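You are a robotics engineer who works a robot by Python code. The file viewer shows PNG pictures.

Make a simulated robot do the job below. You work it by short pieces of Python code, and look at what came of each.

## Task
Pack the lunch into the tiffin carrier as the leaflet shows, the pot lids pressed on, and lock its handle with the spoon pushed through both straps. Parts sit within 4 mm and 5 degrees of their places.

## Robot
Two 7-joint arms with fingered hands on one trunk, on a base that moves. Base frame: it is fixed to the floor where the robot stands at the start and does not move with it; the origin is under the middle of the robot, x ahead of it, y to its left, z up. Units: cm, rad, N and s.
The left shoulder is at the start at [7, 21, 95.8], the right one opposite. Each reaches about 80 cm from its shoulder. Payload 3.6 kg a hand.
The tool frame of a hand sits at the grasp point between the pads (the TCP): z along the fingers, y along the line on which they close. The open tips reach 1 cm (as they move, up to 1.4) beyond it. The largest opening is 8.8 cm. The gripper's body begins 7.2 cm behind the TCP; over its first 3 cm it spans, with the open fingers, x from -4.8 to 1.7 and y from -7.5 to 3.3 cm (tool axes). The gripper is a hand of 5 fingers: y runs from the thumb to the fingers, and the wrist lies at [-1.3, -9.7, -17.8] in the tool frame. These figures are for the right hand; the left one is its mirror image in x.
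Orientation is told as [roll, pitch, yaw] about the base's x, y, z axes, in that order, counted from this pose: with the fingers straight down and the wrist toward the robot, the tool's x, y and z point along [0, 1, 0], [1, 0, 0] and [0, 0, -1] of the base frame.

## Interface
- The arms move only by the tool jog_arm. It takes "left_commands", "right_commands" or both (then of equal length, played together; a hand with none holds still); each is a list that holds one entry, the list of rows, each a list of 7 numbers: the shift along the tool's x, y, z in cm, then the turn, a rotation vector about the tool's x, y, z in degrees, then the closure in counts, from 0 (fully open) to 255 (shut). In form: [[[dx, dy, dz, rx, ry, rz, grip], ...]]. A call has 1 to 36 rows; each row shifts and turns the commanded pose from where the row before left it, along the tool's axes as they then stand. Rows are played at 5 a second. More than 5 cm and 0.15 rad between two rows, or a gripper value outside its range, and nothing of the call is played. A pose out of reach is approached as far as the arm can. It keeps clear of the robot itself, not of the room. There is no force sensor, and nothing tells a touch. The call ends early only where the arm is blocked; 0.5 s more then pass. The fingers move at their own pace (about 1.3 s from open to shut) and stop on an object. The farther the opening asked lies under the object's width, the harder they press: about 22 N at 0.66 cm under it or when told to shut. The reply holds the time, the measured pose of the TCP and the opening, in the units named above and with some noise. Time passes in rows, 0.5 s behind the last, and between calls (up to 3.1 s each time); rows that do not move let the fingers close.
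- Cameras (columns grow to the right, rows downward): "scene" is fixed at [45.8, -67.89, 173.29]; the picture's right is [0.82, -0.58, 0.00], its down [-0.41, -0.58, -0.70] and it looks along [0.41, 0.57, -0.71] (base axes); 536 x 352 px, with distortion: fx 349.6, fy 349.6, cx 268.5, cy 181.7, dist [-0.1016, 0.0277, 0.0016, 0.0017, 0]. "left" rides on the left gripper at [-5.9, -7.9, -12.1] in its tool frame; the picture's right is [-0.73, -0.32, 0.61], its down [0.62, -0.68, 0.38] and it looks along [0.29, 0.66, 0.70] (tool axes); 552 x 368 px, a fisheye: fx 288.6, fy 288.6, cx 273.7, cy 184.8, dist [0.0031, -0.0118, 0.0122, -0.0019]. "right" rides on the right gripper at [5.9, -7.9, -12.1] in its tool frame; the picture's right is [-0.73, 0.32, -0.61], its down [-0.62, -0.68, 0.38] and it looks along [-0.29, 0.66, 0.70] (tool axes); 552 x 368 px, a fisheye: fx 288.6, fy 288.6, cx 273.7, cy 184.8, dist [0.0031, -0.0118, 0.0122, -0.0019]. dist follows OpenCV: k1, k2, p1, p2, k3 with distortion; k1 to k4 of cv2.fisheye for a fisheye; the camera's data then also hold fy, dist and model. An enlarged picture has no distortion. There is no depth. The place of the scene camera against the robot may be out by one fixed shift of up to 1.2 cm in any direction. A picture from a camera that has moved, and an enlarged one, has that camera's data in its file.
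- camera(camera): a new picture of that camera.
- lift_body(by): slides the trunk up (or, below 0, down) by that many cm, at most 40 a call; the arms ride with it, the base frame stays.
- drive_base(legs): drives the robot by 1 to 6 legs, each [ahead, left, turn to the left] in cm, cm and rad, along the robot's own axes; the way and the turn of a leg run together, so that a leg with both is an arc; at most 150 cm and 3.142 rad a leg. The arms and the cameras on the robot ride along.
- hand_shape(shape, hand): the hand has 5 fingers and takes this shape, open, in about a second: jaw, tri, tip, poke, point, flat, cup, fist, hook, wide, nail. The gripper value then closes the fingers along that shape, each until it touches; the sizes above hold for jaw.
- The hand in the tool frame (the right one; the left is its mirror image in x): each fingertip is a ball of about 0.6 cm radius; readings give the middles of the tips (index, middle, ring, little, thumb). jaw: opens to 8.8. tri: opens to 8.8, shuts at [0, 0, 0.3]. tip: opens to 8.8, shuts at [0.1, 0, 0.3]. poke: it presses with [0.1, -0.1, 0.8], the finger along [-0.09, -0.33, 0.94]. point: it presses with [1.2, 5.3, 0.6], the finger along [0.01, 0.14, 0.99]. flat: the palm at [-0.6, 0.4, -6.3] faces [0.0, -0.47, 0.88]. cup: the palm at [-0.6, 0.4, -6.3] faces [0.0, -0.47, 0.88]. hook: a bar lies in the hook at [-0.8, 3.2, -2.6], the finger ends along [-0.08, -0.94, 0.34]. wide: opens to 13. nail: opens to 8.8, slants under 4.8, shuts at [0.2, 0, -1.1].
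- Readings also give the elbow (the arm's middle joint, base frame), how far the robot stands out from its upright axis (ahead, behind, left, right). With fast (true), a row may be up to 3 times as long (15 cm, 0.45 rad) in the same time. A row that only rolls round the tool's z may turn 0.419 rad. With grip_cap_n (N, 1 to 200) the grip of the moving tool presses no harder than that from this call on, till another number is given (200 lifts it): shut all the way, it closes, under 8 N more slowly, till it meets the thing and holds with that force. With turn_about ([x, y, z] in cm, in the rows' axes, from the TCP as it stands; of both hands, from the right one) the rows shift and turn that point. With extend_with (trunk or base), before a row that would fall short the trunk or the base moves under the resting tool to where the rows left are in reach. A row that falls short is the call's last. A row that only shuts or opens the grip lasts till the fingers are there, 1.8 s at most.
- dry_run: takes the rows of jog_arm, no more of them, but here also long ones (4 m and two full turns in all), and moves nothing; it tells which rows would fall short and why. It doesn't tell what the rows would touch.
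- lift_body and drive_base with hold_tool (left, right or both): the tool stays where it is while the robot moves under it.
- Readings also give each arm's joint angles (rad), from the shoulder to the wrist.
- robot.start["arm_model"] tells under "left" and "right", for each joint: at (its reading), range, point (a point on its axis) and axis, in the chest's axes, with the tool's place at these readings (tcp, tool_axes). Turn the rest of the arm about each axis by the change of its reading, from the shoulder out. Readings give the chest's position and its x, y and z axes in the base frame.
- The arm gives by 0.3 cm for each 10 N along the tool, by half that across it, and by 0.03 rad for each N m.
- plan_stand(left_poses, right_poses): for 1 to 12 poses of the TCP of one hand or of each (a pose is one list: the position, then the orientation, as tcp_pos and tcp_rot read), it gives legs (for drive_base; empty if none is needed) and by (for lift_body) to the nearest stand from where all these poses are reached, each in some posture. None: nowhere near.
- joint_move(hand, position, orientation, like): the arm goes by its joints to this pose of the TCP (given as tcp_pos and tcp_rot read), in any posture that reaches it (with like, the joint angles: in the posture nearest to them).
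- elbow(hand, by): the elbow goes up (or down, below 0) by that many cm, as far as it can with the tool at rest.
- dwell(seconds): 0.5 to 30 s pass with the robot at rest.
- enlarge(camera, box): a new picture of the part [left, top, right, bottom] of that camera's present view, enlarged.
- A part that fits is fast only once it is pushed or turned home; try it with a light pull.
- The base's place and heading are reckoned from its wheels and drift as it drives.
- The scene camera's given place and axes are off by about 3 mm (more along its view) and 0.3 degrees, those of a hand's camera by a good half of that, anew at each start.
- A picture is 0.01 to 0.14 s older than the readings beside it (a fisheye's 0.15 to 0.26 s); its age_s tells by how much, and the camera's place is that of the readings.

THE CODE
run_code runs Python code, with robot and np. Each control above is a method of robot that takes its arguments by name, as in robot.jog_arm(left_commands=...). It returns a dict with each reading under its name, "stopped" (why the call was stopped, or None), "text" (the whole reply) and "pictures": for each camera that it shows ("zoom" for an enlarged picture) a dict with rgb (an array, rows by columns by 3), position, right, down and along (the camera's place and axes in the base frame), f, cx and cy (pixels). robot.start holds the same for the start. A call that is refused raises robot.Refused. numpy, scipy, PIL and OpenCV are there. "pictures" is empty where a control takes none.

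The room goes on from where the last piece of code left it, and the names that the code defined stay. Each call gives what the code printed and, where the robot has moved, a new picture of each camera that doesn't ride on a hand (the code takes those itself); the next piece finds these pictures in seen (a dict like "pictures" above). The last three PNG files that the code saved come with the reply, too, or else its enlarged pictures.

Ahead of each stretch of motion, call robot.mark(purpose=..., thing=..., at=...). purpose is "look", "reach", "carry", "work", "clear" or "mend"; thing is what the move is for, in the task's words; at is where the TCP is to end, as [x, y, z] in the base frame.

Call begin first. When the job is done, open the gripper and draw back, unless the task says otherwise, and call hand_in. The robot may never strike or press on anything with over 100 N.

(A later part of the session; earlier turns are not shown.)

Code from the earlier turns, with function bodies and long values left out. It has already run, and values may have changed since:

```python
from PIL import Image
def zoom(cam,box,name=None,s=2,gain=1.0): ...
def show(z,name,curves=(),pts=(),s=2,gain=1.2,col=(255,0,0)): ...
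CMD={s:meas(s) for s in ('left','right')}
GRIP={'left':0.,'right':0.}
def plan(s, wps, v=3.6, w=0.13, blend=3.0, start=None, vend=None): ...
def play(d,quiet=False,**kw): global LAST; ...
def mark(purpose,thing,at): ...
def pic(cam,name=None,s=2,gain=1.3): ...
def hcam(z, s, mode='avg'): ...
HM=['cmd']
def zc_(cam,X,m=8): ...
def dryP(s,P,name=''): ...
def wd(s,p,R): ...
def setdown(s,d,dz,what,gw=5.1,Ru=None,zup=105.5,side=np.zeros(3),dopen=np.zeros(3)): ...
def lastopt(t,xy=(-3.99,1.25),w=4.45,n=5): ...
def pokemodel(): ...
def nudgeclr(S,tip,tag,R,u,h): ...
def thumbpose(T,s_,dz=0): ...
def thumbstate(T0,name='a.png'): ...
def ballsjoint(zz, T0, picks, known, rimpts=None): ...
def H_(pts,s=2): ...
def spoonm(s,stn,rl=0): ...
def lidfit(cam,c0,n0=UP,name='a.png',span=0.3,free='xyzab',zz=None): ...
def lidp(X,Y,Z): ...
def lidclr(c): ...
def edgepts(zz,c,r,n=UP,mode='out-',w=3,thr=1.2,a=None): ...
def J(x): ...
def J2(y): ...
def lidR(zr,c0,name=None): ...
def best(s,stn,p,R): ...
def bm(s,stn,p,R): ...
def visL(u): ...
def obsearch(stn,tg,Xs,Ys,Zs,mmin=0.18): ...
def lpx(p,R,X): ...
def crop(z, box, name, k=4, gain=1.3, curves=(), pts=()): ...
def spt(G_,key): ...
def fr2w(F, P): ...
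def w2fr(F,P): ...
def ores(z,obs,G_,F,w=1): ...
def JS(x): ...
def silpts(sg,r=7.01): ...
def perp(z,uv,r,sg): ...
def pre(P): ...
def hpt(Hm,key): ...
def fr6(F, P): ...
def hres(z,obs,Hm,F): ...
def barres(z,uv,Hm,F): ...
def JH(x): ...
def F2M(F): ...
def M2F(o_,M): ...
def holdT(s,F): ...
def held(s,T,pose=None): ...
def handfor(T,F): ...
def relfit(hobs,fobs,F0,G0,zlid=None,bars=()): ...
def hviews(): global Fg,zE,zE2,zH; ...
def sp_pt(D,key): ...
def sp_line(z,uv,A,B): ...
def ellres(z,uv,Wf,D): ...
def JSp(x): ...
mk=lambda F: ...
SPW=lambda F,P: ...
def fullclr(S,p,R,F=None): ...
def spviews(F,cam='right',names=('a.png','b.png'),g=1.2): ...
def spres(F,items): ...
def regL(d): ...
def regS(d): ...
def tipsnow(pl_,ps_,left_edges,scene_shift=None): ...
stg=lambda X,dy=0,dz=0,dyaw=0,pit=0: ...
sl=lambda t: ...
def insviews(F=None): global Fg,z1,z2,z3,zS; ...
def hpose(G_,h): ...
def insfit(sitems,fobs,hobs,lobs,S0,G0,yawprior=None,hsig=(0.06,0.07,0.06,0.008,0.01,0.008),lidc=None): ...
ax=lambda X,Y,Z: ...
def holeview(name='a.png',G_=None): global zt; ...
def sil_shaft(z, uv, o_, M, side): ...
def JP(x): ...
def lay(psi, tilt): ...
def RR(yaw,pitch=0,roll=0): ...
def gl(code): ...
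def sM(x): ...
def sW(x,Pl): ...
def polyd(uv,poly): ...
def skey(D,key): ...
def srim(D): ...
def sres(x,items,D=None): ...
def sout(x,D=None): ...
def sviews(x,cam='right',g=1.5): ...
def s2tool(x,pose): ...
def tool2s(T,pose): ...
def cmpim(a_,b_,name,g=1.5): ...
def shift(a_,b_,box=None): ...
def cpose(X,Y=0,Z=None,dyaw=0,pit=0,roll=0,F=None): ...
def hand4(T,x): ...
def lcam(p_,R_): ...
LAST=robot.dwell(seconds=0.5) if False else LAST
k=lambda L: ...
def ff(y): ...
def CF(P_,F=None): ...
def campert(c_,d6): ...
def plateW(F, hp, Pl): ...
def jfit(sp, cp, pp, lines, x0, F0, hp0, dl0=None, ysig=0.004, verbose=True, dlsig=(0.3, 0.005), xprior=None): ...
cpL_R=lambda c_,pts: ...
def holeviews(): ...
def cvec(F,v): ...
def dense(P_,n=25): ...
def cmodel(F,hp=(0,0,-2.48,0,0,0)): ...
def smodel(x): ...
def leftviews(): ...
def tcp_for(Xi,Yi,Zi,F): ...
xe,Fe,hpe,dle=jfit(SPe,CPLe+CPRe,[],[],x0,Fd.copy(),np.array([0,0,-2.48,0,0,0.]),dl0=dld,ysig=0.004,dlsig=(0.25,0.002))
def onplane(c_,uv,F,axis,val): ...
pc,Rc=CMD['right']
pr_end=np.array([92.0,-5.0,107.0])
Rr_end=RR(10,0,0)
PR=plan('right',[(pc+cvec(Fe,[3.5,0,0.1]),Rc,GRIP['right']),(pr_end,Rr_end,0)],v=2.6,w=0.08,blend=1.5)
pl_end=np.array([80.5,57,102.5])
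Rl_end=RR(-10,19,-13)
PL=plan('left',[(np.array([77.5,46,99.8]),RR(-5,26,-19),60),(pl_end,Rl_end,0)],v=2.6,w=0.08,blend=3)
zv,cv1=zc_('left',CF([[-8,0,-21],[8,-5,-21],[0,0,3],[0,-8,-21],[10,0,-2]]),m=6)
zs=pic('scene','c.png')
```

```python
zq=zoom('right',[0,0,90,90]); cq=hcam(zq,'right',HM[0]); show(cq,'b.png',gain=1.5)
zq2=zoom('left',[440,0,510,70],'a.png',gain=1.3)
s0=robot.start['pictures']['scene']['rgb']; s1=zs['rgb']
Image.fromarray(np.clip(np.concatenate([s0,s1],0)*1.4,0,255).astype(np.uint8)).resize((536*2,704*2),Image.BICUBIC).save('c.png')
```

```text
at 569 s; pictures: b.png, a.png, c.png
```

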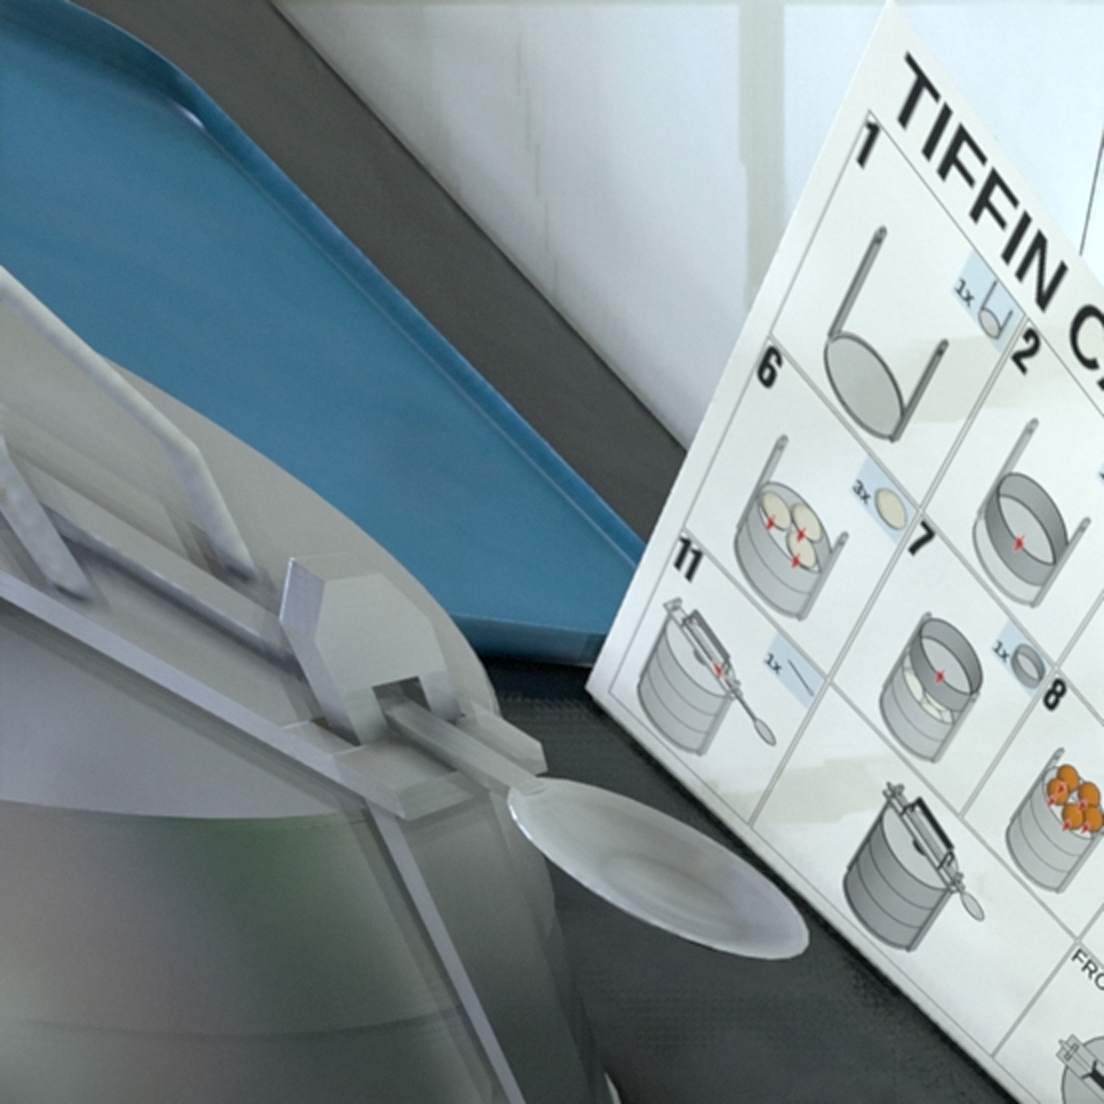

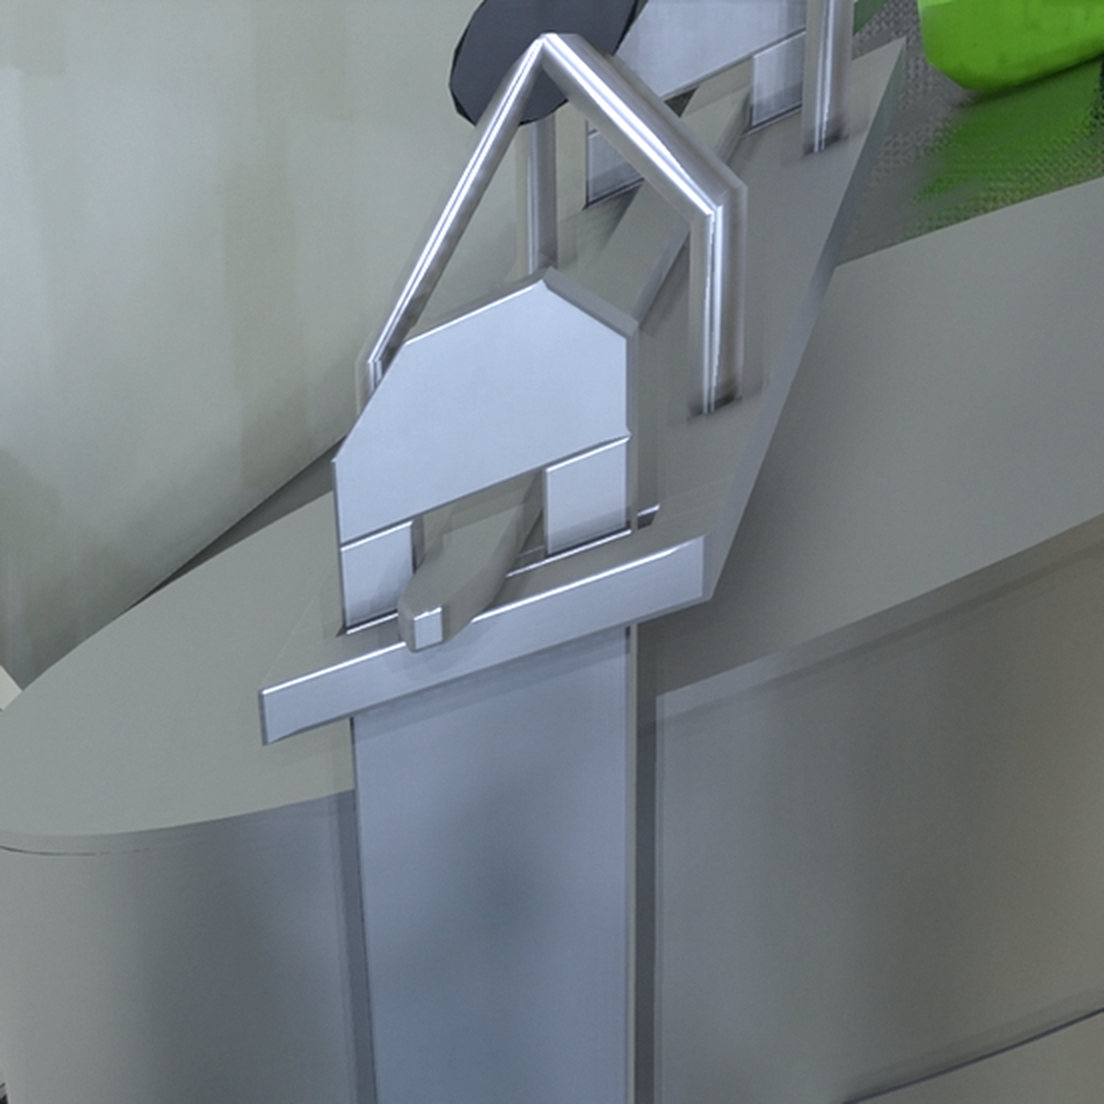

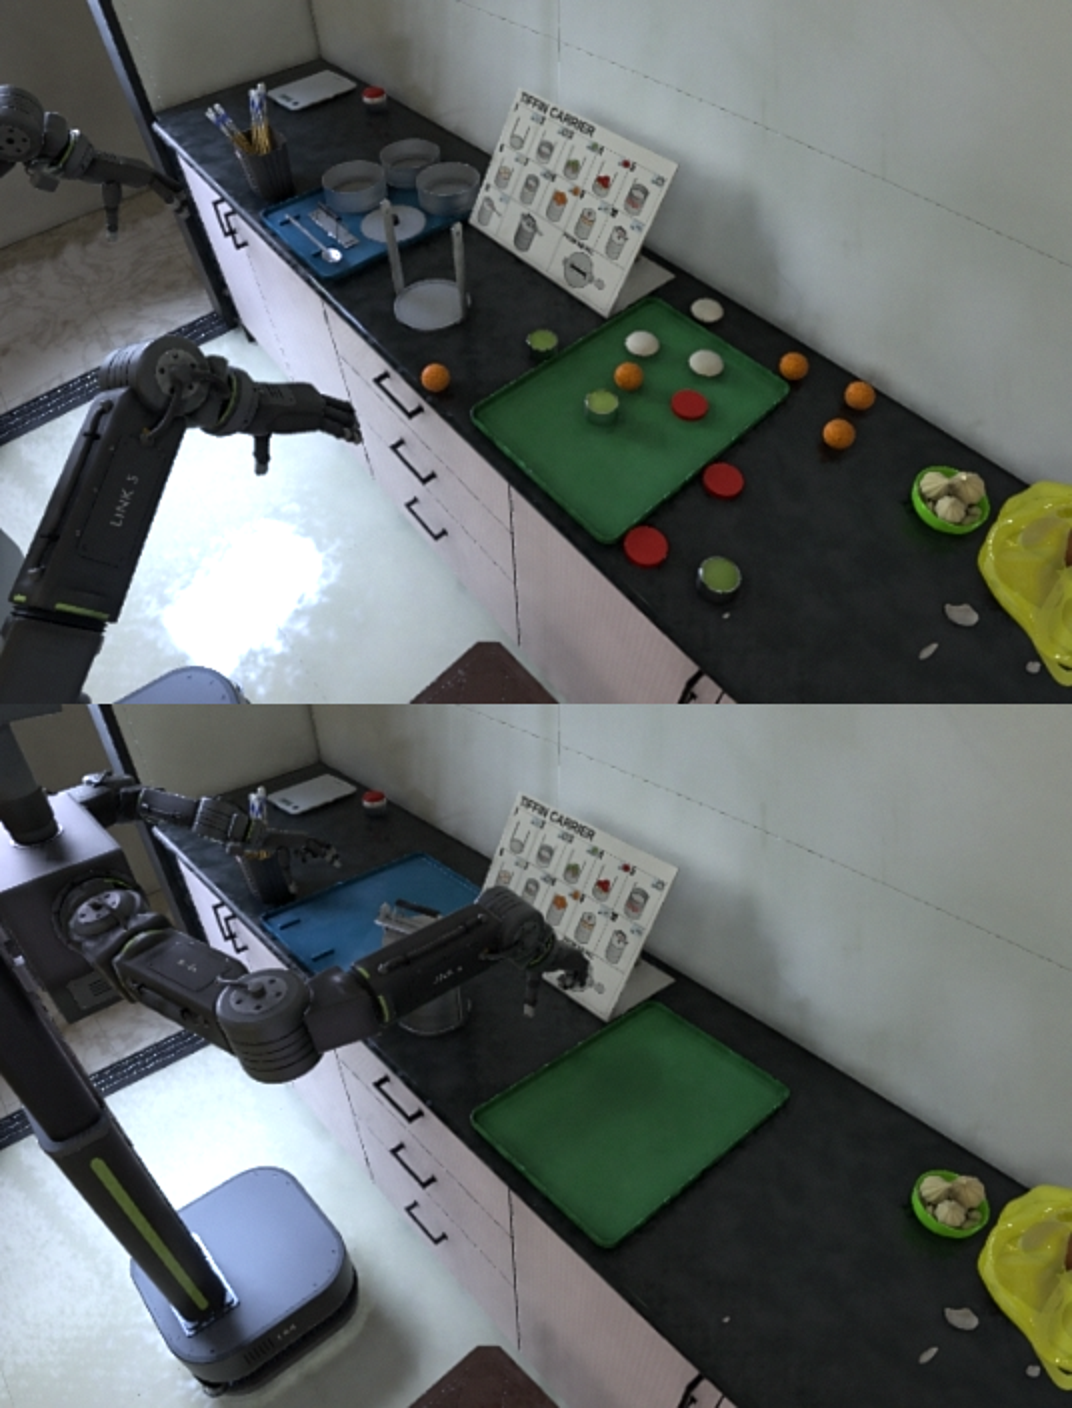

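Request:
hand_in()

```text
Handed in.
```

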